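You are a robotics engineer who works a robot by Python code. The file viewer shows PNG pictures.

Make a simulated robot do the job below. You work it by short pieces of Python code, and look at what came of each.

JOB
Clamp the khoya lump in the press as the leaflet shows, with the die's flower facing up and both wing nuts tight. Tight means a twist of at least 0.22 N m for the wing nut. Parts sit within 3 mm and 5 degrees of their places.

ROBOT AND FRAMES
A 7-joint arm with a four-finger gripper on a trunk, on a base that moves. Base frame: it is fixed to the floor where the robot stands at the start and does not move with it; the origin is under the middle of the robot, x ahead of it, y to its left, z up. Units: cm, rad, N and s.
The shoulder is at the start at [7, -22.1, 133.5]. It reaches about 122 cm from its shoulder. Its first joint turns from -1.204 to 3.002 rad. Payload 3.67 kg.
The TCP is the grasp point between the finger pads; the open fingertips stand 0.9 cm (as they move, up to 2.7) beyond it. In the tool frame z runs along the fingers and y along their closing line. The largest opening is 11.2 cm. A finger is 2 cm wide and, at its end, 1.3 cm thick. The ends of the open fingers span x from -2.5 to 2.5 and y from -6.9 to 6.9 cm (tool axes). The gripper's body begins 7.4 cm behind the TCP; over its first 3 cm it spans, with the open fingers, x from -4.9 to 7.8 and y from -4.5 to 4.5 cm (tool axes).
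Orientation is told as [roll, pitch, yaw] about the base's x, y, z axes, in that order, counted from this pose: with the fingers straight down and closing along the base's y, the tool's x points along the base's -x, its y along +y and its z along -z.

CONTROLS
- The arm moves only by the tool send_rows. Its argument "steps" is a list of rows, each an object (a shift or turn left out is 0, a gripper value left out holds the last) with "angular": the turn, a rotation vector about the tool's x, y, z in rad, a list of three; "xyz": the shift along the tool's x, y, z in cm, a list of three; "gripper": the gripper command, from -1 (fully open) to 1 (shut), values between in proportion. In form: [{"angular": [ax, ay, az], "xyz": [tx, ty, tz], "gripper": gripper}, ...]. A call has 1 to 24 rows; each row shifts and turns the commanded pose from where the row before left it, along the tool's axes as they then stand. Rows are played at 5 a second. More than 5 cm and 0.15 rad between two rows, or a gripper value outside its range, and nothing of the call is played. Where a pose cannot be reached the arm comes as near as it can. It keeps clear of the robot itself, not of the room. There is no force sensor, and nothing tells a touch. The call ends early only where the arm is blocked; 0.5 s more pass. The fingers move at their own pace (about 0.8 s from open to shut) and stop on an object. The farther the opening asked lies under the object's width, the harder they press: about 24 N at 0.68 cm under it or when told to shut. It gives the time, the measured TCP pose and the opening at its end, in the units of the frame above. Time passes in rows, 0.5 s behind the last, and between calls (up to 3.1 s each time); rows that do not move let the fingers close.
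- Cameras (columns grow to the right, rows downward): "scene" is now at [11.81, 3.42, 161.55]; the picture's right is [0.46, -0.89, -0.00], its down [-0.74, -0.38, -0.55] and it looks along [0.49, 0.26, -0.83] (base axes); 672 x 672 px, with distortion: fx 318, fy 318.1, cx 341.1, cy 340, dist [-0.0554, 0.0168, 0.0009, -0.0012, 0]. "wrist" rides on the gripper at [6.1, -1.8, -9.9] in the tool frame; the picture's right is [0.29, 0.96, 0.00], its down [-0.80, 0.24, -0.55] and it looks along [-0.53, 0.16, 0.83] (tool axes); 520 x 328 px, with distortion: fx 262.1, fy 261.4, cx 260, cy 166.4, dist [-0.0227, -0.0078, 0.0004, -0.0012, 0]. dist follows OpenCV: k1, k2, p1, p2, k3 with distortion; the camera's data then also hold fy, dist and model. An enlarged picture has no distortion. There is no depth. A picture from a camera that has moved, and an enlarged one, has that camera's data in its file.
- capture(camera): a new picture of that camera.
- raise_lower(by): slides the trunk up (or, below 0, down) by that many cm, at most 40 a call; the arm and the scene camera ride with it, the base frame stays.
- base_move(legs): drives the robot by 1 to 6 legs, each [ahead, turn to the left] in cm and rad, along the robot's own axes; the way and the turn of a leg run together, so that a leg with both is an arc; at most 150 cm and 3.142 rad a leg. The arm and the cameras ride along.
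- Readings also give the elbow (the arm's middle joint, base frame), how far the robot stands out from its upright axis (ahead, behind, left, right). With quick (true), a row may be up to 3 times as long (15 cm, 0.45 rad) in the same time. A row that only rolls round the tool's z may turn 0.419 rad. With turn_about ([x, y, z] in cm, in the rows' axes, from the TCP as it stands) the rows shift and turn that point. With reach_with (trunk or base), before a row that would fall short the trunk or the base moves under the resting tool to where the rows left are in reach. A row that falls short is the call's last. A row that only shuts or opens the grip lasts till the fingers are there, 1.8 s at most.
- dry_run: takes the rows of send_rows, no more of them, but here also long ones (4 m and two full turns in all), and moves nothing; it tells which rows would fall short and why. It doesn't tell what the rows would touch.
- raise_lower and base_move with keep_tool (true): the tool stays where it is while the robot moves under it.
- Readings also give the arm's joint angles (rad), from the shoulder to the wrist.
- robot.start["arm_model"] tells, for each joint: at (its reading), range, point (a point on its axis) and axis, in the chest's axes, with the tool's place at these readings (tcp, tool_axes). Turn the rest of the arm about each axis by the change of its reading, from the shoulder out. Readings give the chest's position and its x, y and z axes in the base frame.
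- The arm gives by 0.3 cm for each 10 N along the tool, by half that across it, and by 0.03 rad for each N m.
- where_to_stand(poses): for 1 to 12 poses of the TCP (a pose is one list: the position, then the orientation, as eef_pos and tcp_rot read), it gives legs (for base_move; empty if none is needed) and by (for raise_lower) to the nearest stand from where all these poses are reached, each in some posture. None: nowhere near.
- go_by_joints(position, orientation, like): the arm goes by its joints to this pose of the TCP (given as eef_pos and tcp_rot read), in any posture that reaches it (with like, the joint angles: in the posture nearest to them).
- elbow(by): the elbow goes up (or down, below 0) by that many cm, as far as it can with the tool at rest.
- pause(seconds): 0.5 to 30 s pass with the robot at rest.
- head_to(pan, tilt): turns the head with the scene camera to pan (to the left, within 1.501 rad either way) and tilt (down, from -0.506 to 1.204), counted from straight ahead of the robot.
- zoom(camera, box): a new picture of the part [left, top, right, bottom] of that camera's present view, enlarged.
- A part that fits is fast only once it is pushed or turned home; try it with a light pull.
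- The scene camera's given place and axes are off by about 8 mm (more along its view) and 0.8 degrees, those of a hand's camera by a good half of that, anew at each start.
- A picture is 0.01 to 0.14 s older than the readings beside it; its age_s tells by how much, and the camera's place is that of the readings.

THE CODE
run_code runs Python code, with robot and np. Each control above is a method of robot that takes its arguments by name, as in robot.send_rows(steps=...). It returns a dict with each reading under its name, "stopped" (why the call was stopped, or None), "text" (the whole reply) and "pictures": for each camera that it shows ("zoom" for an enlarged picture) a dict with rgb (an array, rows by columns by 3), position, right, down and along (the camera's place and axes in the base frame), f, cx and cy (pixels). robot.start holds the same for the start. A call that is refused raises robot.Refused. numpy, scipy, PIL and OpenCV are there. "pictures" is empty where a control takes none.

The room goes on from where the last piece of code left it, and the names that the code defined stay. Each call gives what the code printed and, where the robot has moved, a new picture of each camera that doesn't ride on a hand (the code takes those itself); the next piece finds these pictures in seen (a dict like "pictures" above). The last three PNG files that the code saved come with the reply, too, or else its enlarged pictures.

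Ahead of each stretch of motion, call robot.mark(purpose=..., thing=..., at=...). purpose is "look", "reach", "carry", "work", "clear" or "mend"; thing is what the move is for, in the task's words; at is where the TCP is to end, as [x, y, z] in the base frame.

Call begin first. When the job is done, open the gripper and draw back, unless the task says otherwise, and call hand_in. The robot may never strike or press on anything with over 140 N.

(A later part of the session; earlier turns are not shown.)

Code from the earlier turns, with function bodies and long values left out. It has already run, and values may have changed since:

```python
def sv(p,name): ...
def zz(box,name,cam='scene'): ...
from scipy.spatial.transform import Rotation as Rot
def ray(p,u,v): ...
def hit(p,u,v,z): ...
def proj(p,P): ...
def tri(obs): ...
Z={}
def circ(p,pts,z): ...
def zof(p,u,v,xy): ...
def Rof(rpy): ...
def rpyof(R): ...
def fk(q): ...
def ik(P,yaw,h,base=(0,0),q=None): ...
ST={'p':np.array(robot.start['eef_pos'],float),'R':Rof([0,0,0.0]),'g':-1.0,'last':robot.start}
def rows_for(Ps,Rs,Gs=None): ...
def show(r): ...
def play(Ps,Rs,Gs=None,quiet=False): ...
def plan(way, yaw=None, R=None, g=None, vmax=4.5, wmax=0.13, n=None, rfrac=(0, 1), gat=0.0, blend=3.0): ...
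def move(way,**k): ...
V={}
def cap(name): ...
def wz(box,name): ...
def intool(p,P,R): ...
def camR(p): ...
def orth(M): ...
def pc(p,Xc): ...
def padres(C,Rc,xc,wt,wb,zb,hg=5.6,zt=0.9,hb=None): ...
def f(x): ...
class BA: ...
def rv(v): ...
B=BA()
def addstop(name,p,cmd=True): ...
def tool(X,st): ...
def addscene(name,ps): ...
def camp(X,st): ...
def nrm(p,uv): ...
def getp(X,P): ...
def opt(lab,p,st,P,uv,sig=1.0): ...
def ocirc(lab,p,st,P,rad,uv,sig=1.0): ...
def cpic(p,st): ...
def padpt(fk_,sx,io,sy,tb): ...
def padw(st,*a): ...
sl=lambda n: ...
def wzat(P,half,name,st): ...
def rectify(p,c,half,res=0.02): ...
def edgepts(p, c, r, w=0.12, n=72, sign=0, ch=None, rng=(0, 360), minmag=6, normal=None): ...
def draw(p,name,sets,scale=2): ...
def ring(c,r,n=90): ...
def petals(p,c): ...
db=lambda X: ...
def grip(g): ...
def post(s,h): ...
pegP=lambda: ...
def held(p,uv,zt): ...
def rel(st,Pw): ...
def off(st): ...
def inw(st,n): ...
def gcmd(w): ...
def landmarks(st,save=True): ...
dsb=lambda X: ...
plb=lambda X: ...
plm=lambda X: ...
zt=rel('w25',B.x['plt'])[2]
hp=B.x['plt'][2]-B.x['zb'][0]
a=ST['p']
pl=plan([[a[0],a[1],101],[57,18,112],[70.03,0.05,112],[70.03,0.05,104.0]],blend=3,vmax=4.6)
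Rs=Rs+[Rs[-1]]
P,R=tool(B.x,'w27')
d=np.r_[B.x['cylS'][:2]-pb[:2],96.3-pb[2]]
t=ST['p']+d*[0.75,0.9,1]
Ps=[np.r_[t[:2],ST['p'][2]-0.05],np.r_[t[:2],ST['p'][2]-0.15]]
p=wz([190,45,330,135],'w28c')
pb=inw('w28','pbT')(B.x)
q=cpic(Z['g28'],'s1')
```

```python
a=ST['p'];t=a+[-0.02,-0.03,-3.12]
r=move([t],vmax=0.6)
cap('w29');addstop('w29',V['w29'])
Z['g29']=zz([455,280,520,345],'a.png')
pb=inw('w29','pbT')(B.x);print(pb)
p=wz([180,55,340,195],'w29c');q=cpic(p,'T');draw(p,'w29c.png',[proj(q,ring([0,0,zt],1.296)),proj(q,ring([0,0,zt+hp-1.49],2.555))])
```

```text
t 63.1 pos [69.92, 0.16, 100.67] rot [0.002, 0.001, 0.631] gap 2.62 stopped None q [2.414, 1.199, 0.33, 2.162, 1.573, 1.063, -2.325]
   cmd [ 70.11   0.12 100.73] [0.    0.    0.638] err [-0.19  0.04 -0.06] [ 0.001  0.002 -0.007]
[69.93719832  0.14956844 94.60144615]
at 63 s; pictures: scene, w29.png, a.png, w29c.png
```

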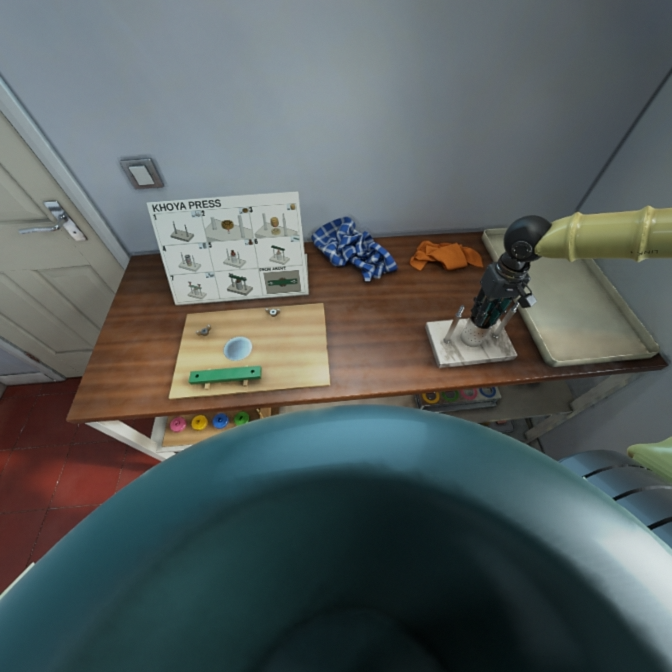

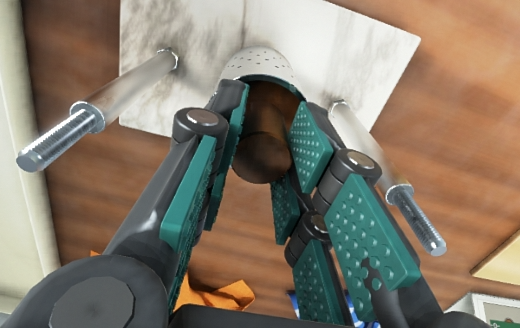

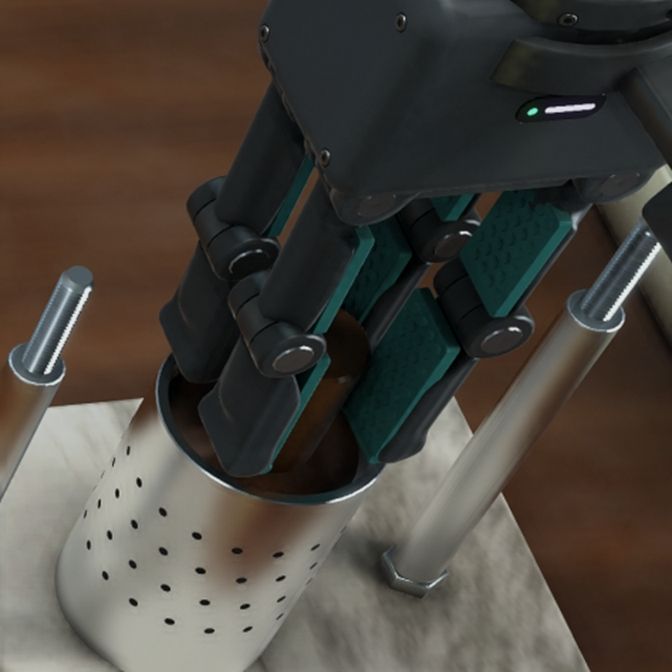

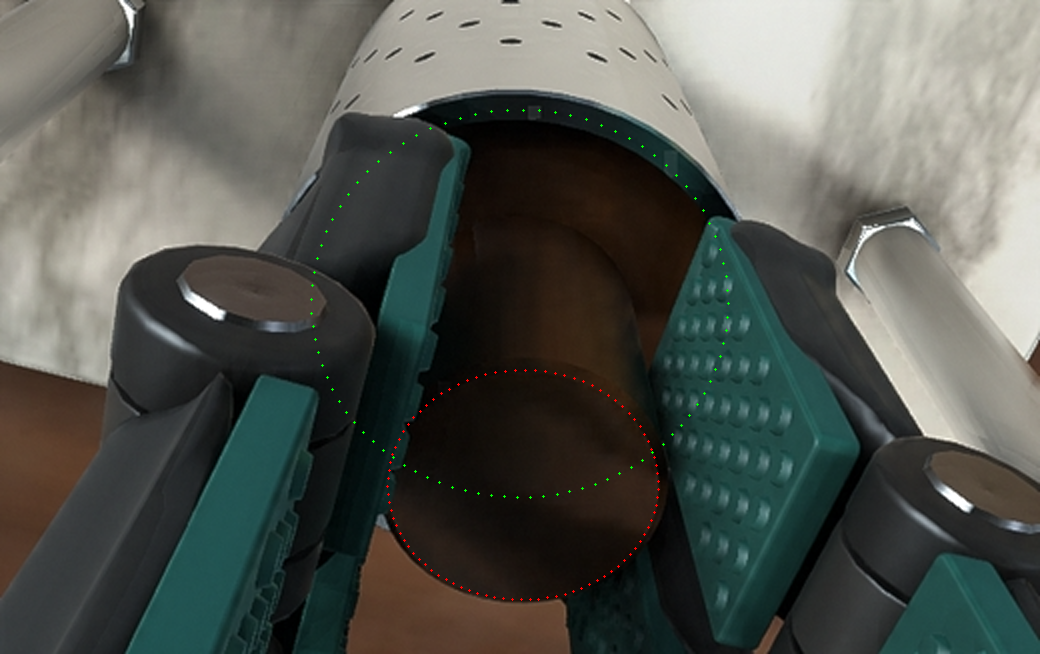

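```python
B.add('bar',[27.3,51.6,89.5]);B.add('ba',[0.61]);B.add('bh',[7.18]);B.add('bdim',[9.0,1.55,1.6])
def barp(l,n,h=0,hole=False):
    def P(X):
        a=X['ba'][0];L=np.array([-np.sin(a),np.cos(a),0]);N=np.array([np.cos(a),np.sin(a),0]);d=X['bdim']
        return X['bar']+L*l*(X['bh'][0] if hole else d[0])+N*n*d[1]-np.array([0,0,h*d[2]])
    return P
for p,st,f_,uv in [(Z['bar'],'s1',barp(1,0,hole=True),(117.5,341)),(Z['bar'],'s1',barp(-1,0,hole=True),(551,304.5)),(V['w24b1'],'w24',barp(-1,0,hole=True),(217,189.5)),(V['w24b2'],'w24',barp(1,0,hole=True),(466.5,227))]:
    opt('barh',p,st,f_,uv,1.2)
for p,st,f_,uv in [(Z['bar'],'s1',barp(1,1),(65,305)),(Z['bar'],'s1',barp(1,-1),(50,390)),(Z['bar'],'s1',barp(-1,1),(611,260)),(Z['bar'],'s1',barp(-1,-1),(609,343)),(Z['bar'],'s1',barp(1,-1,1),(72,409)),(Z['bar'],'s1',barp(-1,-1,1),(616,361)),(V['w24b1'],'w24',barp(-1,-1),(167,83)),(V['w24b1'],'w24',barp(-1,-1,1),(145,63)),(V['w24b2'],'w24',barp(1,1),(475,298))]:
    opt('barc',p,st,f_,uv,2.5)
B.solve();B.p('bar','ba','bh','bdim','ph')
q=cpic(V['w24b1'],'w24');print(circ(q,[(190,195),(200,174),(226,166),(243,183),(232,206),(207,213)],B.x['bar'][2]))
robot.mark(purpose='clear',thing='plunger',at=[70.1,0.1,109])
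r=grip(gcmd(5.0))
cap('w30');addstop('w30',V['w30']);p=wz([180,55,340,195],'w30c')
bc=B.x['bar'];a=ST['p'];BY=B.x['ba'][0]-np.pi/2
pl=plan([[a[0],a[1],109.8],[bc[0]+5,bc[1]-6,105],[bc[0],bc[1],97]],yaw=BY,rfrac=(0.15,0.95),blend=3,vmax=4.9)
print(len(pl[0]));print(np.array(pl[0]).round(1)[:7]);print(robot.dry_run(steps=rows_for(*pl))['text'])
```

```text
cost 141.5 it 5
  big pad1 [-0.2 -2.8]
  big cylo [ 0.3  0.  -0.1 -0.3 -3.8]
bar [26.869 52.087 89.374] +- [0.042 0.073 0.121]
ba [0.618] +- [0.002]
bh [7.223] +- [0.026]
bdim [9.189 1.57  1.557] +- [0.034 0.027 0.094]
ph [7.182] +- [0.016]
(array([31.06684804, 46.20469976]), np.float64(0.5175262475016474), np.float64(0.01011413308112396))
t 63.9 pos [70.03, 0.02, 100.51] rot [0.003, 0.001, 0.633] gap 4.95 stopped None q [2.41, 1.199, 0.33, 2.161, 1.573, 1.059, -2.327]
   cmd [ 70.11   0.12 100.73] [0.    0.    0.638] err [-0.08 -0.1  -0.22] [ 0.002  0.003 -0.005]
19
[[7.010e+01 1.000e-01 1.026e+02]
 [7.010e+01 1.000e-01 1.063e+02]
 [6.860e+01 1.900e+00 1.096e+02]
 [6.560e+01 5.500e+00 1.092e+02]
 [6.270e+01 9.000e+00 1.089e+02]
 [5.970e+01 1.260e+01 1.085e+02]
 [5.680e+01 1.610e+01 1.081e+02]]
every row is in reach
at 64 s; pictures: scene, w30.png, w30c.png
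```

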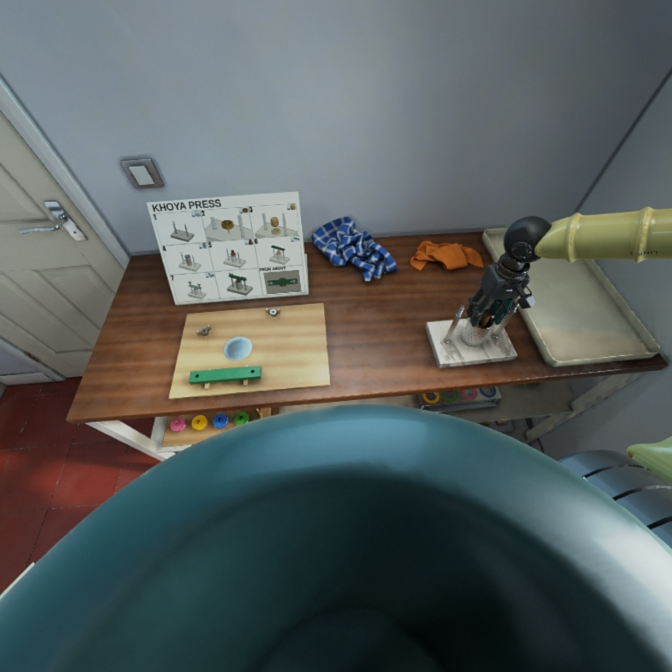

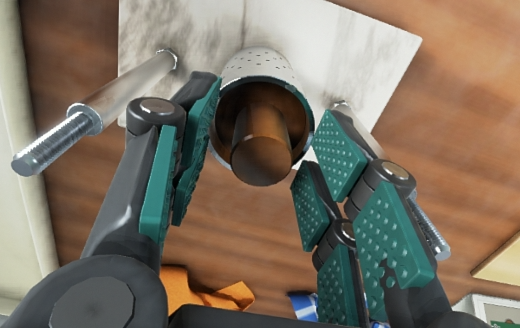

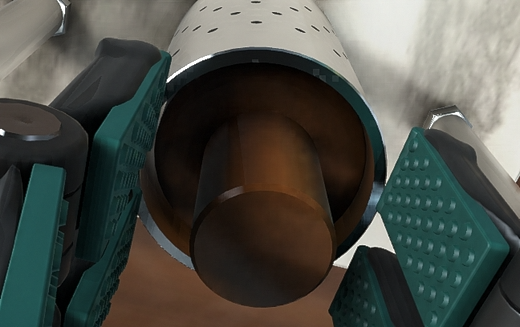

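```python
robot.mark(purpose='reach',thing='bar',at=[bc[0],bc[1],90.4])
r=play(*pl)
cap('w31');addstop('w31',V['w31'])
p=wzat(barp(-1,0,hole=True)(B.x),40,'w31h','w31');print(proj(cpic(p,'w31'),[barp(-1,0,hole=True)(B.x),barp(-1,1)(B.x),barp(-1,-1)(B.x)]))
Z['plset']=zz([447,290,507,350],'a.png')
```

```text
t 68.1 pos [27.05, 52.06, 96.79] rot [0.002, 0.0, -0.954] gap 4.95 stopped None q [2.018, -0.194, 0.866, 1.819, 1.95, 0.752, 0.159]
   cmd [26.87 52.09 97.  ] [ 0.     0.    -0.953] err [ 0.18 -0.03 -0.21] [ 0.001 -0.002 -0.001]
[[260.19799463 163.59256979]
 [310.91001041 251.02354909]
 [163.49590267 219.07092873]]
at 68 s; pictures: scene, w31.png, w31h.png, a.png
```

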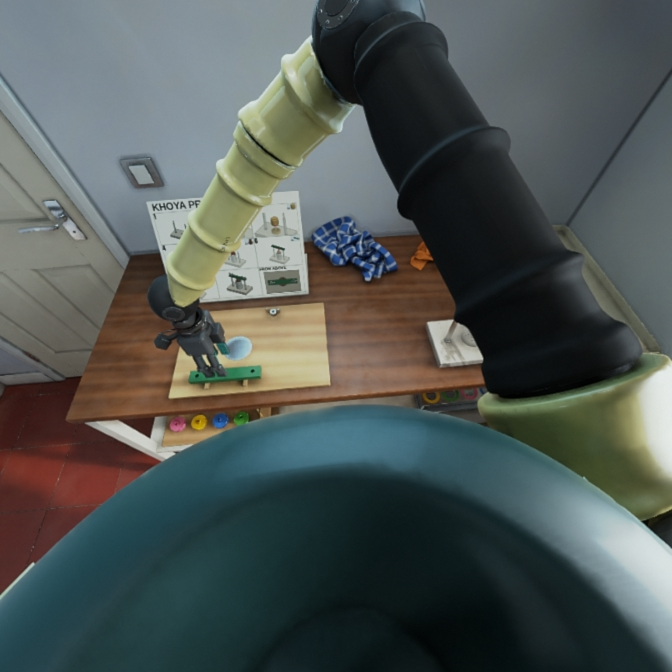

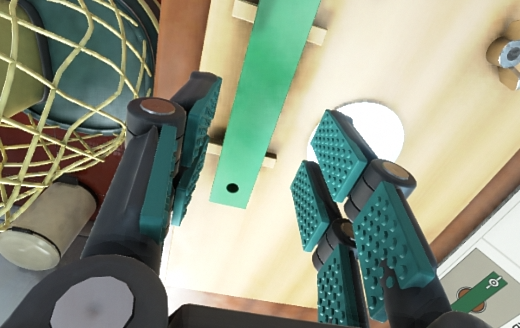

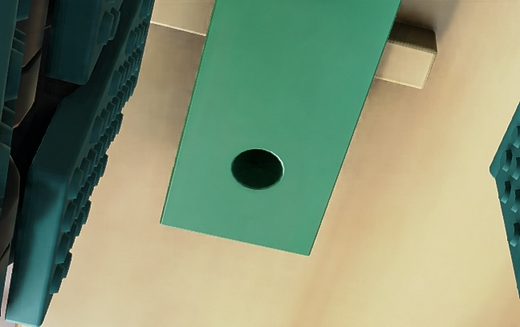

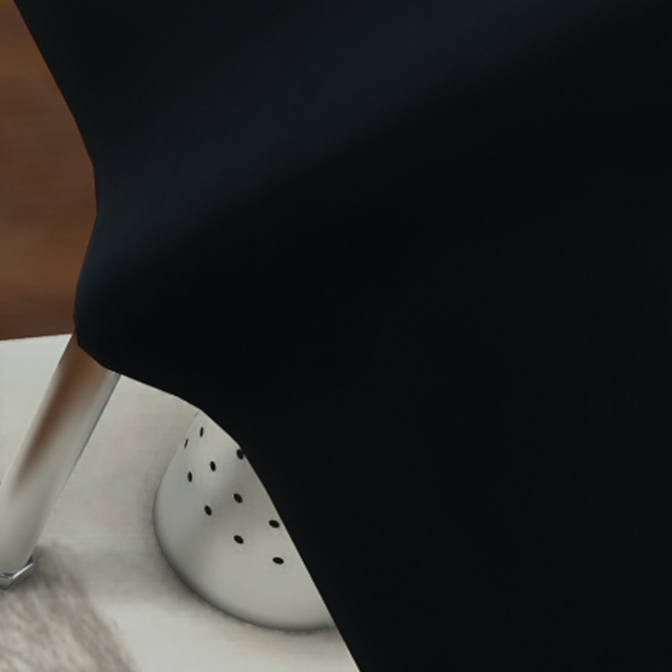

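```python
opt('barh',V['w31h'],'w31',barp(-1,0,hole=True),(257.5,169),1.2);opt('barc',V['w31h'],'w31',barp(-1,1),(309.5,255),2);opt('barc',V['w31h'],'w31',barp(-1,-1),(160.5,222.5),2)
def oline(lab,p,st,PA_,PB_,uv,sig=1.0):
    n=np.c_[nrm(p,uv),np.ones(len(uv))];f=p['f']
    def fn(X):
        C,R=camp(X,st);a=R.T@(getp(X,PA_)-C);b=R.T@(getp(X,PB_)-C);l=np.cross(a,b);return n@l/np.linalg.norm(l[:2])*f/sig
    B.obs.append((lab,fn))
oline('bare',V['w31'],'w31',barp(1,1),barp(-1,1),[(320.5,0)],1);oline('bare',V['w31'],'w31',barp(1,-1),barp(-1,-1),[(259.5,0)],1)
B.solve();B.p('bar','ba','bh','bdim','dw31','wc','wr');print(off('w31'),rel('w31',B.x['bar']))
bc=B.x['bar'];BY=B.x['ba'][0]-np.pi/2
t=np.r_[bc[:2]-off('w31')[:2]*0.6,bc[2]+0.9]
r=move([t],yaw=BY,vmax=2.0)
cap('w32');addstop('w32',V['w32']);p=wzat(barp(-1,0,hole=True)(B.x),40,'w32h','w32');print(proj(cpic(p,'w32'),[barp(-1,0,hole=True)(B.x),barp(-1,1)(B.x),barp(-1,-1)(B.x)]))
print(rel('w32',bc))
```

```text
cost 143.8 it 5
  big pad1 [-0.2 -2.8]
  big cylo [ 0.3  0.1 -0.1 -0.3 -3.8]
bar [26.862 52.035 89.442] +- [0.038 0.049 0.094]
ba [0.619] +- [0.002]
bh [7.215] +- [0.024]
bdim [9.169 1.579 1.548] +- [0.03  0.018 0.092]
dw31 [-0.008  0.03  -0.021  0.     0.    -0.   ] +- [0.044 0.059 0.063 0.001 0.001 0.001]
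wc [ 5.896 -1.891 -9.273] +- [0.03  0.017 0.07 ]
wr [-0.006   0.0054 -0.0016] +- [0.001 0.001 0.001]
[ 0.05999934  0.03318962 -0.13062479] [-0.02738448 -0.11134272  7.42687818]
t 69.7 pos [26.86, 52.12, 90.25] rot [0.002, 0.0, -0.954] gap 4.95 stopped None q [1.901, -0.215, 0.82, 1.772, 1.829, 0.733, 0.22]
   cmd [26.83 52.02 90.34] [ 0.     0.    -0.952] err [ 0.03  0.1  -0.09] [ 0.001 -0.002 -0.002]
[[260.80324791 162.10361154]
 [330.49666426 255.00425017]
 [134.23402029 221.80404222]]
[-0.0129399  -0.01870573  0.87928904]
at 70 s; pictures: scene, w32.png, w32h.png
```

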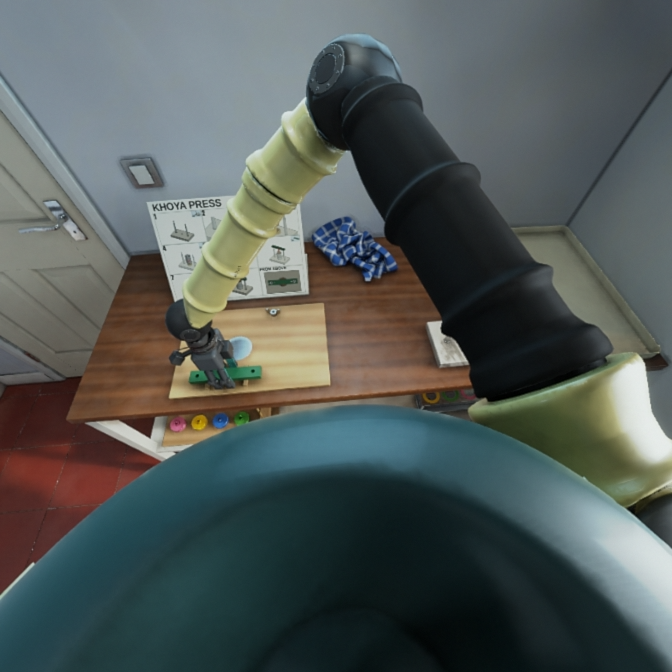

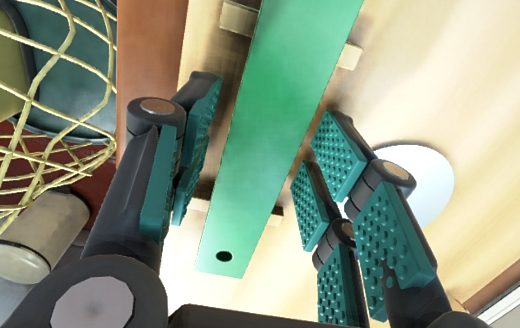

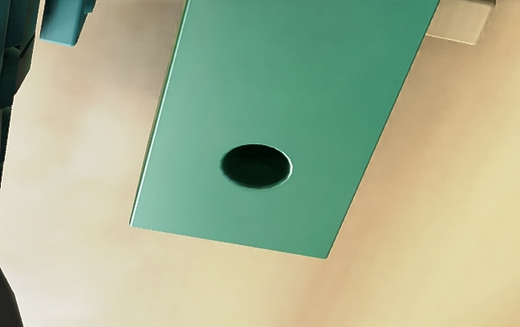

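```python
opt('barh',V['w32h'],'w32',barp(-1,0,hole=True),(256.5,165.5),1.2);opt('barc',V['w32h'],'w32',barp(-1,1),(327,258),2);opt('barc',V['w32h'],'w32',barp(-1,-1),(130.5,226),2)
r=grip(gcmd(2.0))
cap('w33');addstop('w33',V['w33']);p=wzat(barp(-1,0,hole=True)(B.x),40,'w33h','w33')
p=wz([215,0,385,107],'w33e')
B.solve();print(rel('w32',B.x['bar']),rel('w33',B.x['bar']),rel('w33',barp(-1,0,hole=True)(B.x)))
```

```text
t 70.2 pos [27.02, 52.09, 90.33] rot [0.002, 0.0, -0.954] gap 3.21 stopped None q [1.902, -0.215, 0.822, 1.772, 1.831, 0.733, 0.218]
   cmd [26.83 52.02 90.34] [ 0.     0.    -0.952] err [ 0.19  0.07 -0.01] [ 0.001 -0.002 -0.002]
cost 144.7 it 5
  big pad1 [-0.3 -2.8]
  big cylo [ 0.3  0.1 -0.1 -0.3 -3.8]
[-0.04646775 -0.06787638  0.82844845] [-0.00646783 -0.10203736  0.90509351] [-7.21710246 -0.09177911  0.90756583]
at 70 s; pictures: scene, w33.png, w33h.png, w33e.png
```

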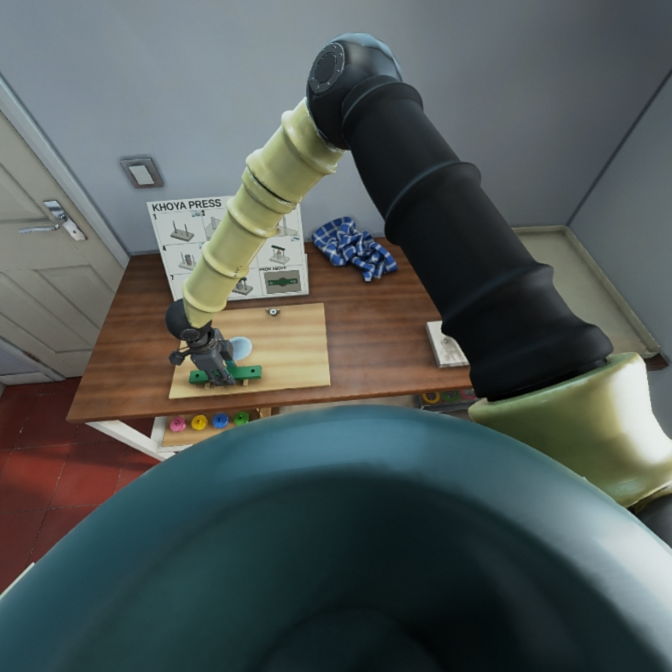

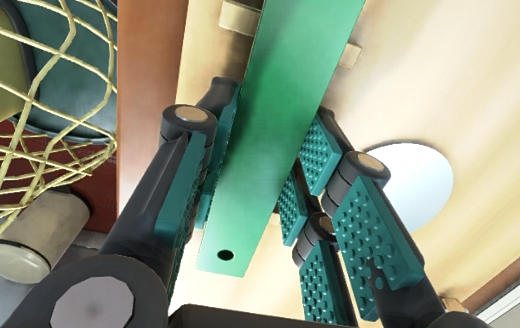

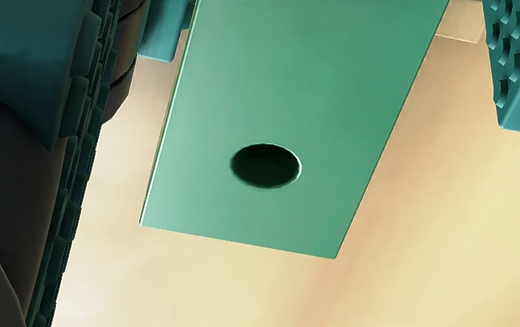

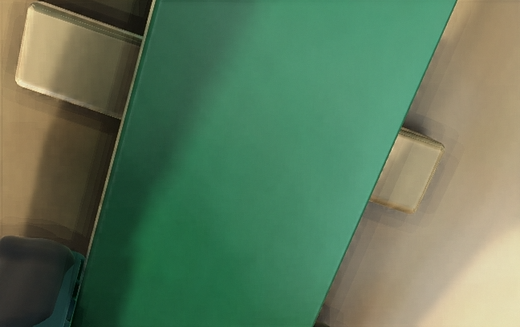

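```python
robot.mark(purpose='carry',thing='bar',at=[70,0.05,102.7])
a=ST['p'];PA=B.x['pa'][0];pc_=B.x['pc']
pl=plan([[a[0],a[1],99],[54,22,109.5],[pc_[0],pc_[1],109.5],[pc_[0],pc_[1],107.0]],yaw=PA-np.pi/2,blend=3,vmax=4.6)
Ps,Rs,_=pl;Ps=Ps+[Ps[-1]];Rs=Rs+[Rs[-1]]
print(len(Ps));print(np.array(Ps[-9:]).round(1));print(robot.dry_run(steps=rows_for(Ps,Rs))['text'])
r=play(Ps,Rs)
cap('w34');addstop('w34',V['w34'])
P,R=tool(B.x,'w34')
p=wzat(P+R@[-7.2,0,1.6],40,'w34h','w34')
Z['g34']=zz([440,265,545,350],'a.png')
```

```text
21
[[5.620e+01 1.890e+01 1.095e+02]
 [5.880e+01 1.540e+01 1.095e+02]
 [6.140e+01 1.190e+01 1.095e+02]
 [6.400e+01 8.300e+00 1.095e+02]
 [6.660e+01 4.800e+00 1.095e+02]
 [6.900e+01 1.500e+00 1.095e+02]
 [7.000e+01 1.000e-01 1.082e+02]
 [7.000e+01 1.000e-01 1.070e+02]
 [7.000e+01 1.000e-01 1.070e+02]]
every row is in reach
t 75.4 pos [70.07, 0.4, 106.96] rot [0.001, -0.001, -0.936] gap 3.21 stopped None q [2.621, 1.126, 0.208, 2.185, 1.702, 1.072, -0.796]
   cmd [7.001e+01 6.000e-02 1.070e+02] [ 0.     0.    -0.933] err [ 0.06  0.34 -0.04] [-0.    -0.001 -0.003]
at 75 s; pictures: scene, w34.png, w34h.png, a.png
```

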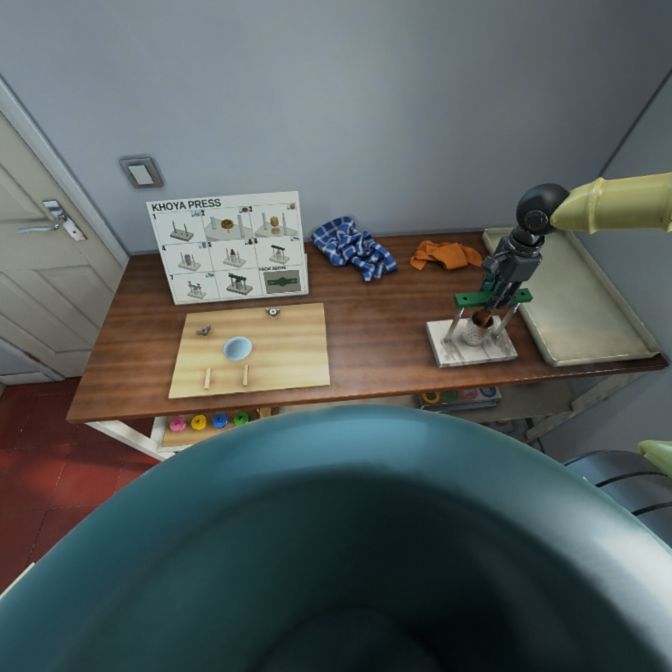

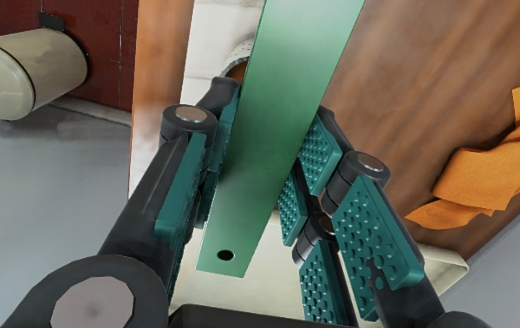

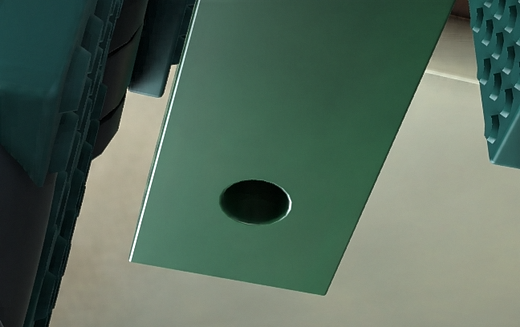

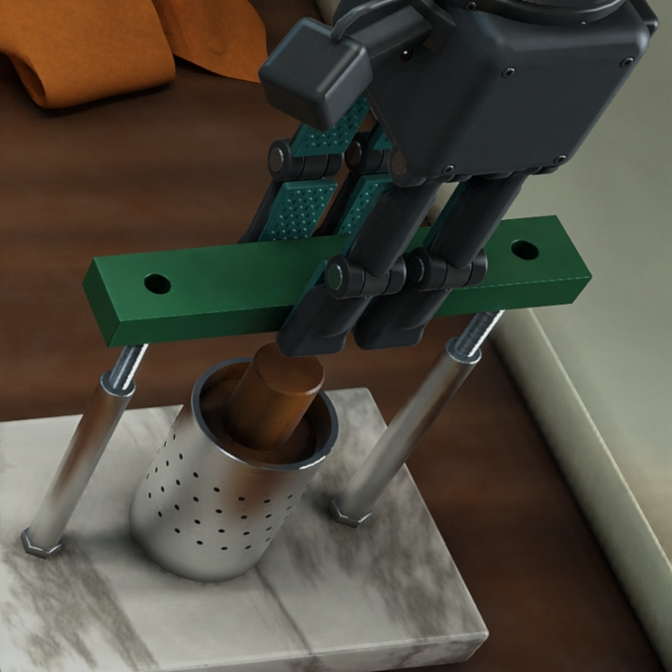

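```python
Z['g34L']=zz([443,285,483,325],'a.png');Z['g34R']=zz([500,280,540,320],'b.png')
for k,s_ in(('g34L',1),('g34R',-1)):
    q=cpic(Z[k],'s1');print(proj(q,[P+R@[7.2*s_,0,0.87],post(s_,'hs')(B.x),post(s_,'ht')(B.x)]))
wz([160,0,290,110],'w34s')
```

```text
[[370.66878223 244.66135774]
 [269.60062174 483.01639282]
 [334.23863625 350.62599793]]
[[383.32125523 243.51177218]
 [226.2025489  483.72837078]
 [321.45315843 349.68898825]]
at 75 s; pictures: a.png, b.png, w34s.png
```

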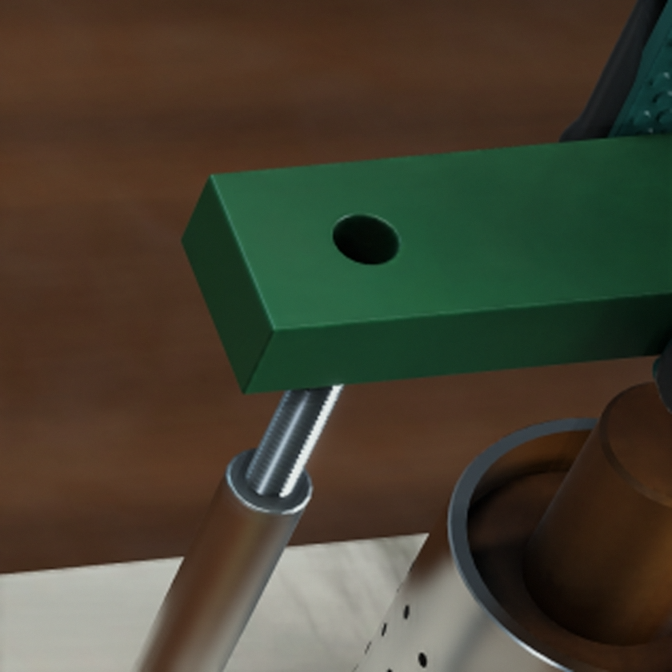

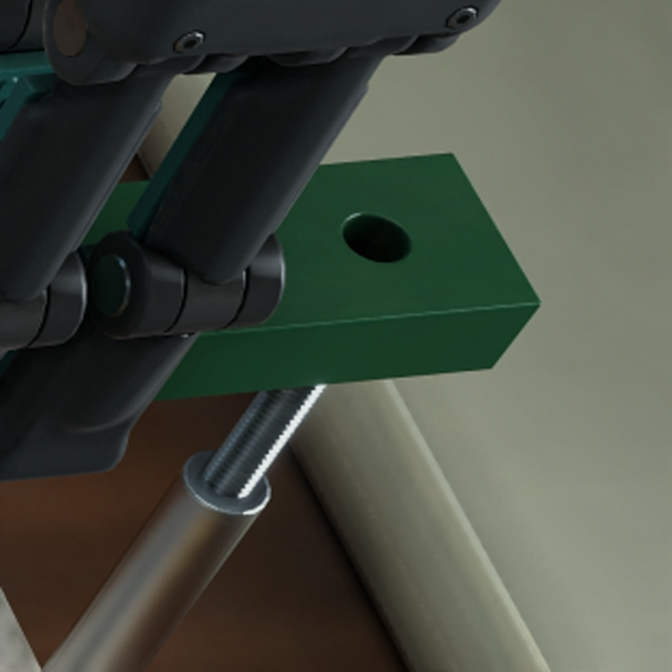

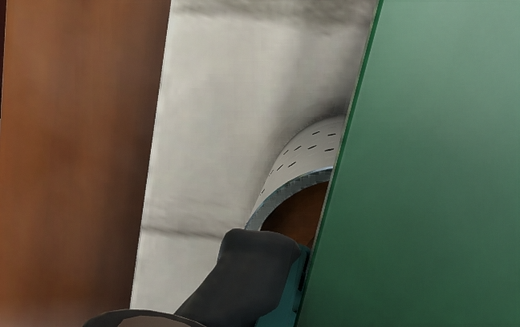

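```python
B.add('bT',[0,0,0.85],[0.2,0.05,0.08]);B.add('bTa',[0,0],[0.005,0.004])
def bT(l,n,h=0,hole=False):
    def P(X):
        d=X['bdim'];a,b=X['bTa'];x=l*(X['bh'][0] if hole else d[0]);y=n*d[1]
        return X['bT']+np.array([x-a*y,y+a*x,h*d[2]+b*x])
    return P
opt('bT',V['w34h'],'T',bT(-1,0,hole=True),(255.5,202),1.2);opt('bT',V['w34h'],'T',bT(-1,1),(326,295.5),2);opt('bT',V['w34h'],'T',bT(-1,-1),(130,261.5),2)
oline('bTe',V['w33e'],'T',bT(1,1),bT(-1,1),[(456.5,0),(313,327)],2);oline('bTe',V['w33e'],'T',bT(1,-1),bT(-1,-1),[(157,0),(73,327)],3)
for k,f_,uv,sg in[('g34L',bT(1,0,hole=True),(366,239.5),1.5),('g34R',bT(-1,0,hole=True),(377,237.5),1.5),('g34L',bT(1,1),(212,175),3),('g34L',bT(1,-1),(274,331),3),('g34L',bT(1,-1,1),(245,394),3),('g34L',bT(1,1,1),(181,238),3),('g34R',bT(-1,1),(454,152),3),('g34R',bT(-1,-1),(541,302),3),('g34R',bT(-1,-1,1),(493,369),3)]:
    opt('bTs',Z[k],'s1',inw('w34',f_),uv,sg)
opt('shL',Z['g34L'],'s1',post(1,'hs'),[269.5,482.5],1.5);opt('shR',Z['g34R'],'s1',post(-1,'hs'),[226.5,484],1.5)
B.add('NR',[72,-13]);opt('NR',Z['g6'],'s1',sl('NR'),[515,600],2.5);opt('NR',Z['g20'],'s1',sl('NR'),[534,592],2.5)
oline('slabe',V['w34s'],'w34',sl('NL'),sl('NR'),[(170,0),(130,310)],4)
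B.solve();B.p('bT','bTa','dw34','bh','ph','bdim')
hL=inw('w34',bT(1,0,1,hole=True))(B.x);hR=inw('w34',bT(-1,0,1,hole=True))(B.x);tL=post(1,'ht')(B.x);tR=post(-1,'ht')(B.x)
print(hL,tL,hR,tR,off('w34'))
d=((tL+tR)-(hL+hR))/2;da=np.arctan2(*(tL-tR)[[1,0]])-np.arctan2(*(hL-hR)[[1,0]]);print(d,da)
t=ST['p']+[d[0]*0.85,d[1]*0.85,d[2]+0.3];Rn_=Rot.from_euler('z',da).as_matrix()@ST['R']
r=play([(ST['p']+t)/2,t,t],[Rn_]*3)
cap('w35');addstop('w35',V['w35'])
Z['g35L']=zz([443,285,483,325],'a.png');Z['g35R']=zz([500,280,540,320],'b.png')
for k,s_ in(('g35L',1),('g35R',-1)):
    q=cpic(Z[k],'s1');hh=inw('w35',bT(s_,0,hole=True))(B.x);print(proj(q,[hh,np.r_[post(s_,'ht')(B.x)[:2],hh[2]],post(s_,'hs')(B.x)]))
```

```text
cost 150.7 it 5
  big pad1 [-0.3 -2.8]
  big cylo [ 0.3  0.1 -0.1 -0.4 -3.9]
bT [ 0.035 -0.01   0.845] +- [0.067 0.016 0.06 ]
bTa [-0.002 -0.001] +- [0.002 0.003]
dw34 [ 0.048  0.071  0.012  0.    -0.     0.   ] +- [0.052 0.047 0.048 0.001 0.001 0.001]
bh [7.205] +- [0.015]
ph [7.186] +- [0.013]
bdim [9.159 1.575 1.548] +- [0.019 0.01  0.037]
[ 65.77152202   6.11996933 104.61336845] [ 65.71681564   5.81620145 103.73119065] [ 74.34966976  -5.45824181 104.6155267 ] [ 74.27484048  -5.73097652 103.73119065] [0.07901167 0.25244747 0.00698714]
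[-0.06476783 -0.28825129 -0.88325692] 0.0001603989454102006
t 76.0 pos [69.74, -0.14, 106.36] rot [0.001, -0.001, -0.936] gap 3.21 stopped None q [2.62, 1.133, 0.199, 2.189, 1.689, 1.066, -0.792]
   cmd [ 69.95  -0.19 106.42] [ 0.     0.    -0.932] err [-0.21  0.05 -0.06] [-0.    -0.001 -0.004]
[[373.87626125 286.75313523]
 [370.44275312 276.33506276]
 [269.60184278 482.86180108]]
[[382.11273963 285.03836555]
 [374.79856606 274.62226634]
 [226.24396622 483.69702702]]
at 76 s; pictures: scene, w35.png, a.png, b.png
```

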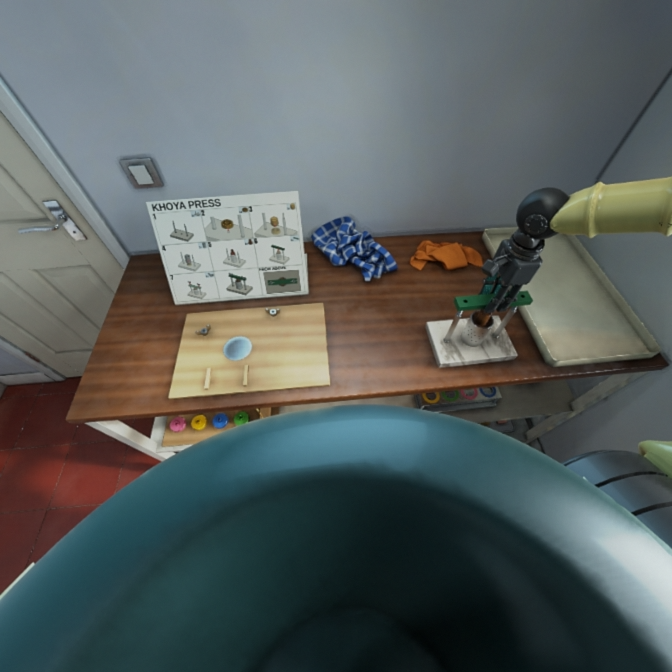

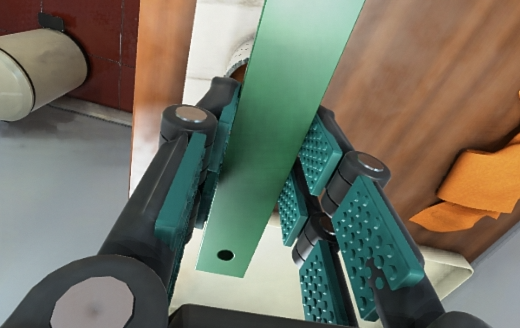

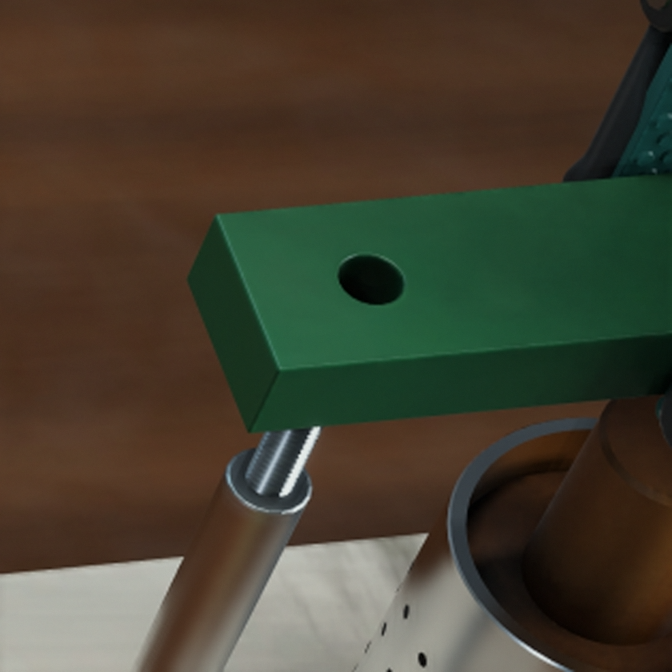

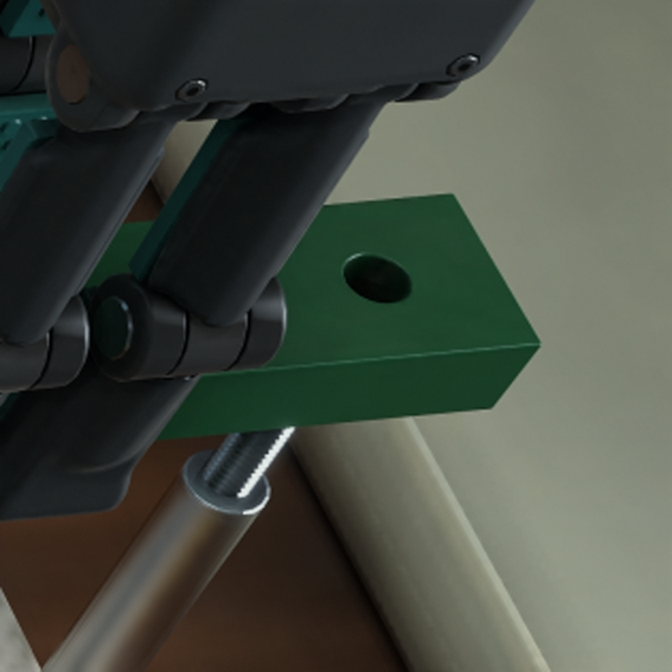

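```python
a=ST['p'];t=a+[0.04,0.02,-1.1]
r=move([t],vmax=0.4)
cap('w36');addstop('w36',V['w36'])
P,R=tool(B.x,'w36');p=wz([165,205,290,285],'w36h')
q=cpic(p,'T');print(proj(q,[bT(-1,0,hole=True)(B.x)]))
Z['g36']=zz([440,265,545,350],'a.png')
```

```text
t 77.2 pos [69.88, 0.05, 105.34] rot [0.001, -0.001, -0.936] gap 3.21 stopped None q [2.595, 1.129, 0.201, 2.185, 1.676, 1.047, -0.787]
   cmd [ 69.99  -0.17 105.32] [ 0.     0.    -0.932] err [-0.11  0.22  0.02] [-0.    -0.001 -0.004]
[[253.83013505 203.9497363 ]]
at 77 s; pictures: scene, w36.png, w36h.png, a.png
```

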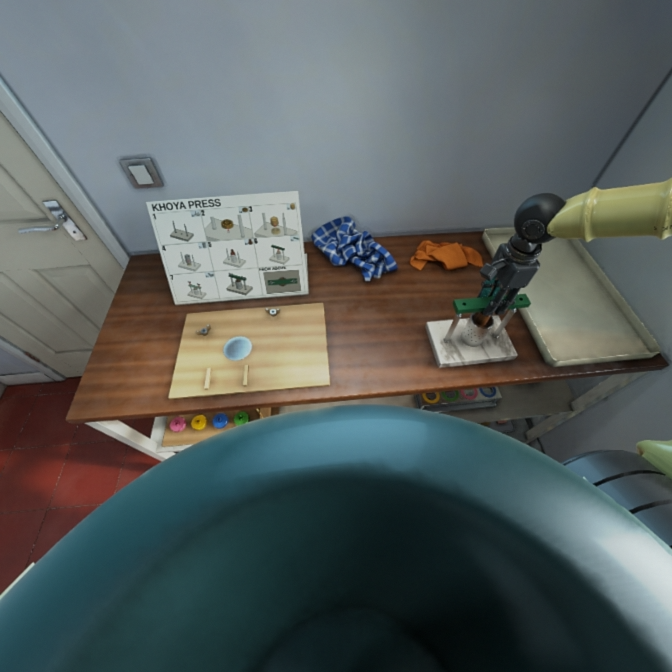

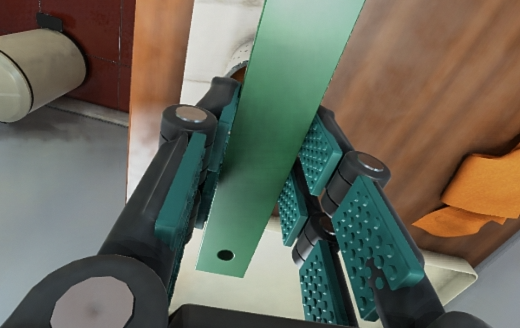

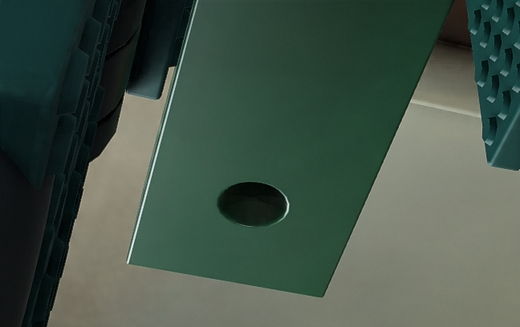

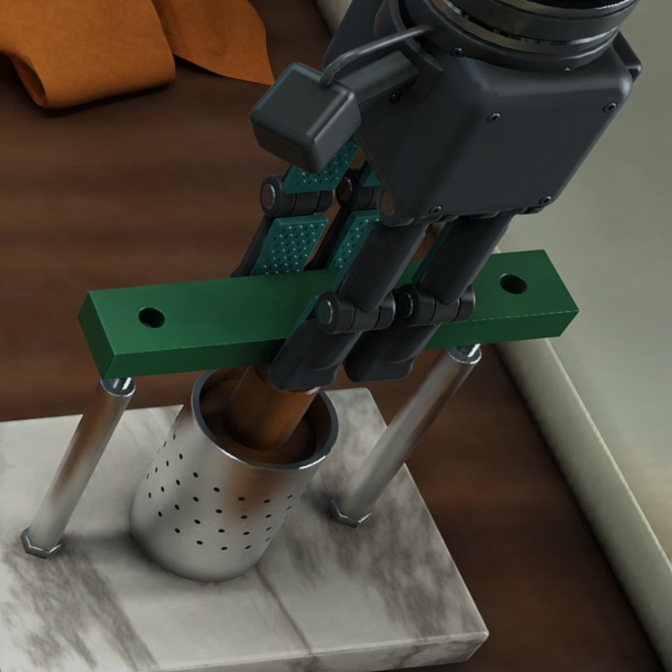

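```python
a=ST['p'];zs=post(1,'hs')(B.x)[2];print(zs)
t=np.r_[a[0],a[1]+0.05,zs+B.x['bT'][2]+B.x['bdim'][2]-0.08]
r=move([t],vmax=0.7)
cap('w37');addstop('w37',V['w37'])
p=wz([165,205,290,285],'w37h')
Z['g37']=zz([440,275,535,360],'a.png')
Z['nA']=zz([188,315,220,347],'b.png');Z['nB']=zz([257,296,289,328],'c.png')
```

```text
100.33730141365142
t 78.7 pos [70.01, 0.09, 102.74] rot [0.003, -0.001, -0.936] gap 3.21 stopped None q [2.532, 1.121, 0.206, 2.173, 1.641, 1.0, -0.771]
   cmd [ 69.99  -0.12 102.65] [ 0.     0.    -0.932] err [0.02 0.21 0.09] [ 0.001 -0.003 -0.004]
at 79 s; pictures: scene, a.png, b.png, c.png
```

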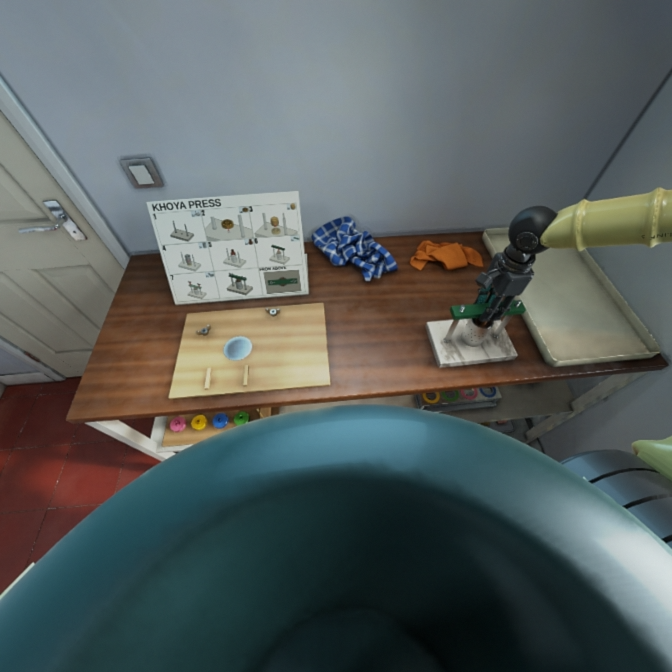

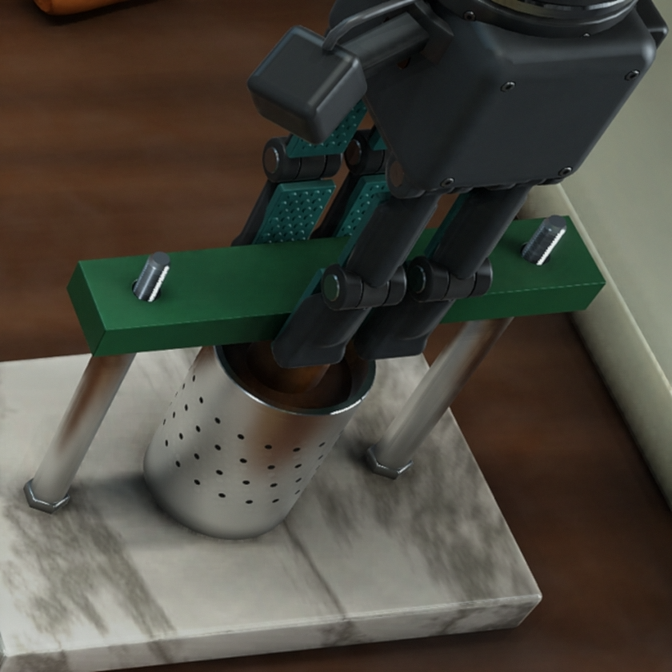

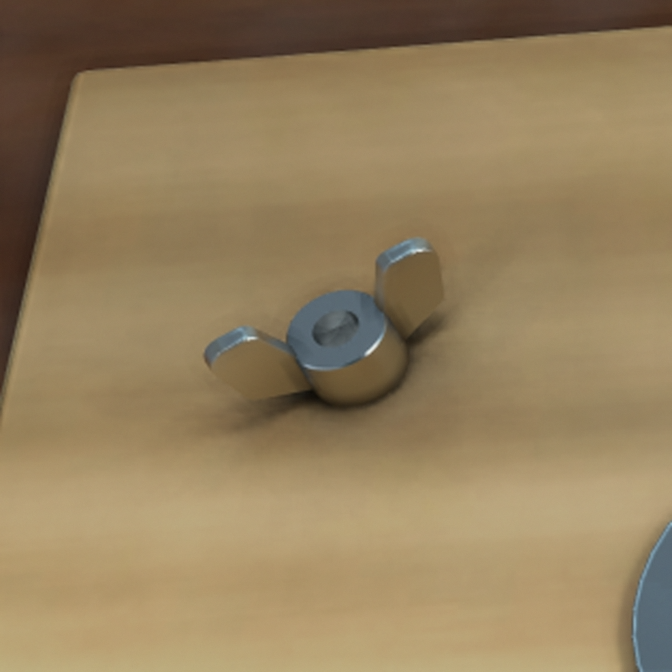

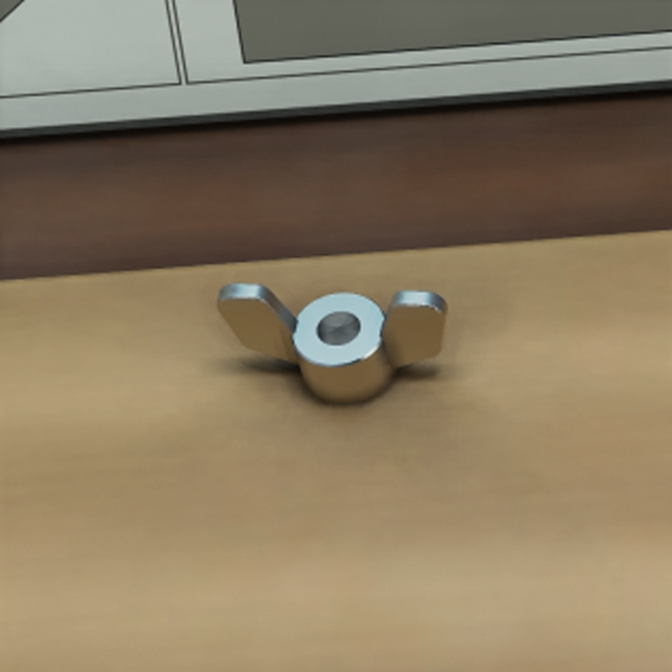

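```python
B.add('nA',[35,67,88.5]);B.add('nB',[50.6,53.7,88.5]);B.add('aA',[-0.4]);B.add('aB',[-1.1]);B.add('wing',[1.9,1.0]);B.add('hubr',[0.88])
def wingp(n,s):
    def P(X):
        a=X['a'+n][0];return X['n'+n]+np.array([s*X['wing'][0]*np.cos(a),s*X['wing'][0]*np.sin(a),X['wing'][1]])
    return P
for p,st,n,uv,ws in[(Z['nA'],'s1','A',(335.5,328),[(-1,(228,340)),(1,(405,250))]),(V['w12nA'],'w12','A',(186,206),[(-1,(395,195))]),(V['w17nA'],'w17','A',(200,184),[(-1,(392,204))]),(V['w10nA'],'w10','A',(198,210),[(-1,(355,172))]),
 (Z['nB'],'s1','B',(339,327.5),[(-1,(243,290)),(1,(418,299))]),(V['w24nB'],'w24','B',(264,174),[(1,(148,199)),(-1,(362,262))]),(V['w17c'],'w17','B',(182,245),[(1,(138,243)),(-1,(219,276))])]:
    opt('nut'+n,p,st,'n'+n,uv,2)
    for s_,w in ws: opt('wing'+n,p,st,wingp(n,s_),w,5 if p is not V['w17c'] else 2)
ocirc('hub',V['w24nB'],'w24','nB','hubr',[(205,172),(262,135),(323,172),(265,211)],2)
B.solve();B.p('nA','nB','aA','aB','wing','hubr','zb','wc')
q=cpic(V['w24nB'],'w24');nb=B.x['nB'];a=B.x['aB'][0];nrm_=np.array([-np.sin(a),np.cos(a),0]);u_=np.array([np.cos(a),np.sin(a),0])
def onwing(q,u,v,c,side):
    o,d=ray(q,u,v);t=((c+side*nrm_-o)@nrm_)/(d@nrm_);X=o+t*d-c;return round(X@u_,2),round(X[2],2)
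print([onwing(q,u,v,nb,-0.2) for u,v in[(217,99),(155,108),(120,172),(130,187),(170,201),(185,195),(216,150)]])
print(circ(q,[(236,174),(264,157),(292,174),(264,192)],nb[2]))
print(circ(q,[(222,90),(272,69),(322,95)],B.x['zb'][0]))
```

```text
cost 160.0 it 5
  big pad1 [-0.3 -2.9]
  big cylo [ 0.3  0.2 -0.  -0.4 -3.9]
nA [34.697 67.443 88.259] +- [0.041 0.081 0.106]
nB [50.254 54.129 88.33 ] +- [0.08  0.087 0.129]
aA [-0.435] +- [0.029]
aB [-1.106] +- [0.025]
wing [1.739 1.051] +- [0.025 0.039]
hubr [0.925] +- [0.016]
zb [87.032] +- [0.081]
wc [ 5.914 -1.891 -9.287] +- [0.028 0.015 0.06 ]
[(np.float64(0.96), np.float64(-0.95)), (np.float64(1.95), np.float64(-0.43)), (np.float64(2.34), np.float64(0.88)), (np.float64(2.15), np.float64(1.08)), (np.float64(1.51), np.float64(1.11)), (np.float64(1.29), np.float64(0.94)), (np.float64(0.88), np.float64(-0.01))]
(array([50.25881877, 54.15513021]), np.float64(0.43316363871758296), np.float64(0.004451928834626511))
(array([50.19618825, 54.12614784]), np.float64(0.8554317242316387), np.float64(1.6735545720347557e-14))
at 79 s; pictures: none, as the robot has not moved
```

```python
robot.mark(purpose='clear',thing='bar',at=[70,0,109])
r=grip(gcmd(4.4))
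nb=B.x['nB'];a=ST['p']
robot.mark(purpose='reach',thing='wing nut',at=[nb[0],nb[1],90.0])
pl=plan([[a[0],a[1],110],[nb[0]+1,nb[1]-7,104],[nb[0]-0.05,nb[1]-0.05,95]],yaw=B.x['aB'][0],rfrac=(0.2,0.9),blend=3,vmax=4.9)
print(len(pl[0]));print(np.array(pl[0]).round(1)[:6]);print(robot.dry_run(steps=rows_for(*pl))['text'])
r=play(*pl)
cap('w38');addstop('w38',V['w38']);p=wzat(nb,45,'w38n','w38');print(proj(cpic(p,'w38'),[nb,wingp('B',1)(B.x),wingp('B',-1)(B.x)]))
Z['barset']=zz([440,285,535,370],'a.png')
```

```text
t 79.2 pos [70.12, -0.09, 102.46] rot [0.001, -0.001, -0.936] gap 4.39 stopped None q [2.527, 1.121, 0.206, 2.171, 1.639, 0.997, -0.771]
   cmd [ 69.99  -0.12 102.65] [ 0.     0.    -0.932] err [ 0.13  0.03 -0.19] [-0.    -0.001 -0.004]
16
[[ 7.000e+01 -1.000e-01  1.046e+02]
 [ 6.990e+01  1.000e-01  1.085e+02]
 [ 6.830e+01  4.200e+00  1.095e+02]
 [ 6.650e+01  8.700e+00  1.089e+02]
 [ 6.470e+01  1.320e+01  1.083e+02]
 [ 6.290e+01  1.770e+01  1.077e+02]]
every row is in reach
t 83.5 pos [50.04, 54.07, 94.93] rot [0.004, -0.004, -1.108] gap 4.39 stopped None q [1.892, 0.052, 0.791, 1.581, 1.991, 0.853, -0.129]
   cmd [50.2  54.08 95.  ] [ 0.     0.    -1.106] err [-0.16 -0.01 -0.07] [-0.002 -0.005 -0.002]
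[[259.26896287 164.60031756]
 [231.67432611 275.97069685]
 [292.30425827  89.46314091]]
at 84 s; pictures: scene, w38.png, w38n.png, a.png
```

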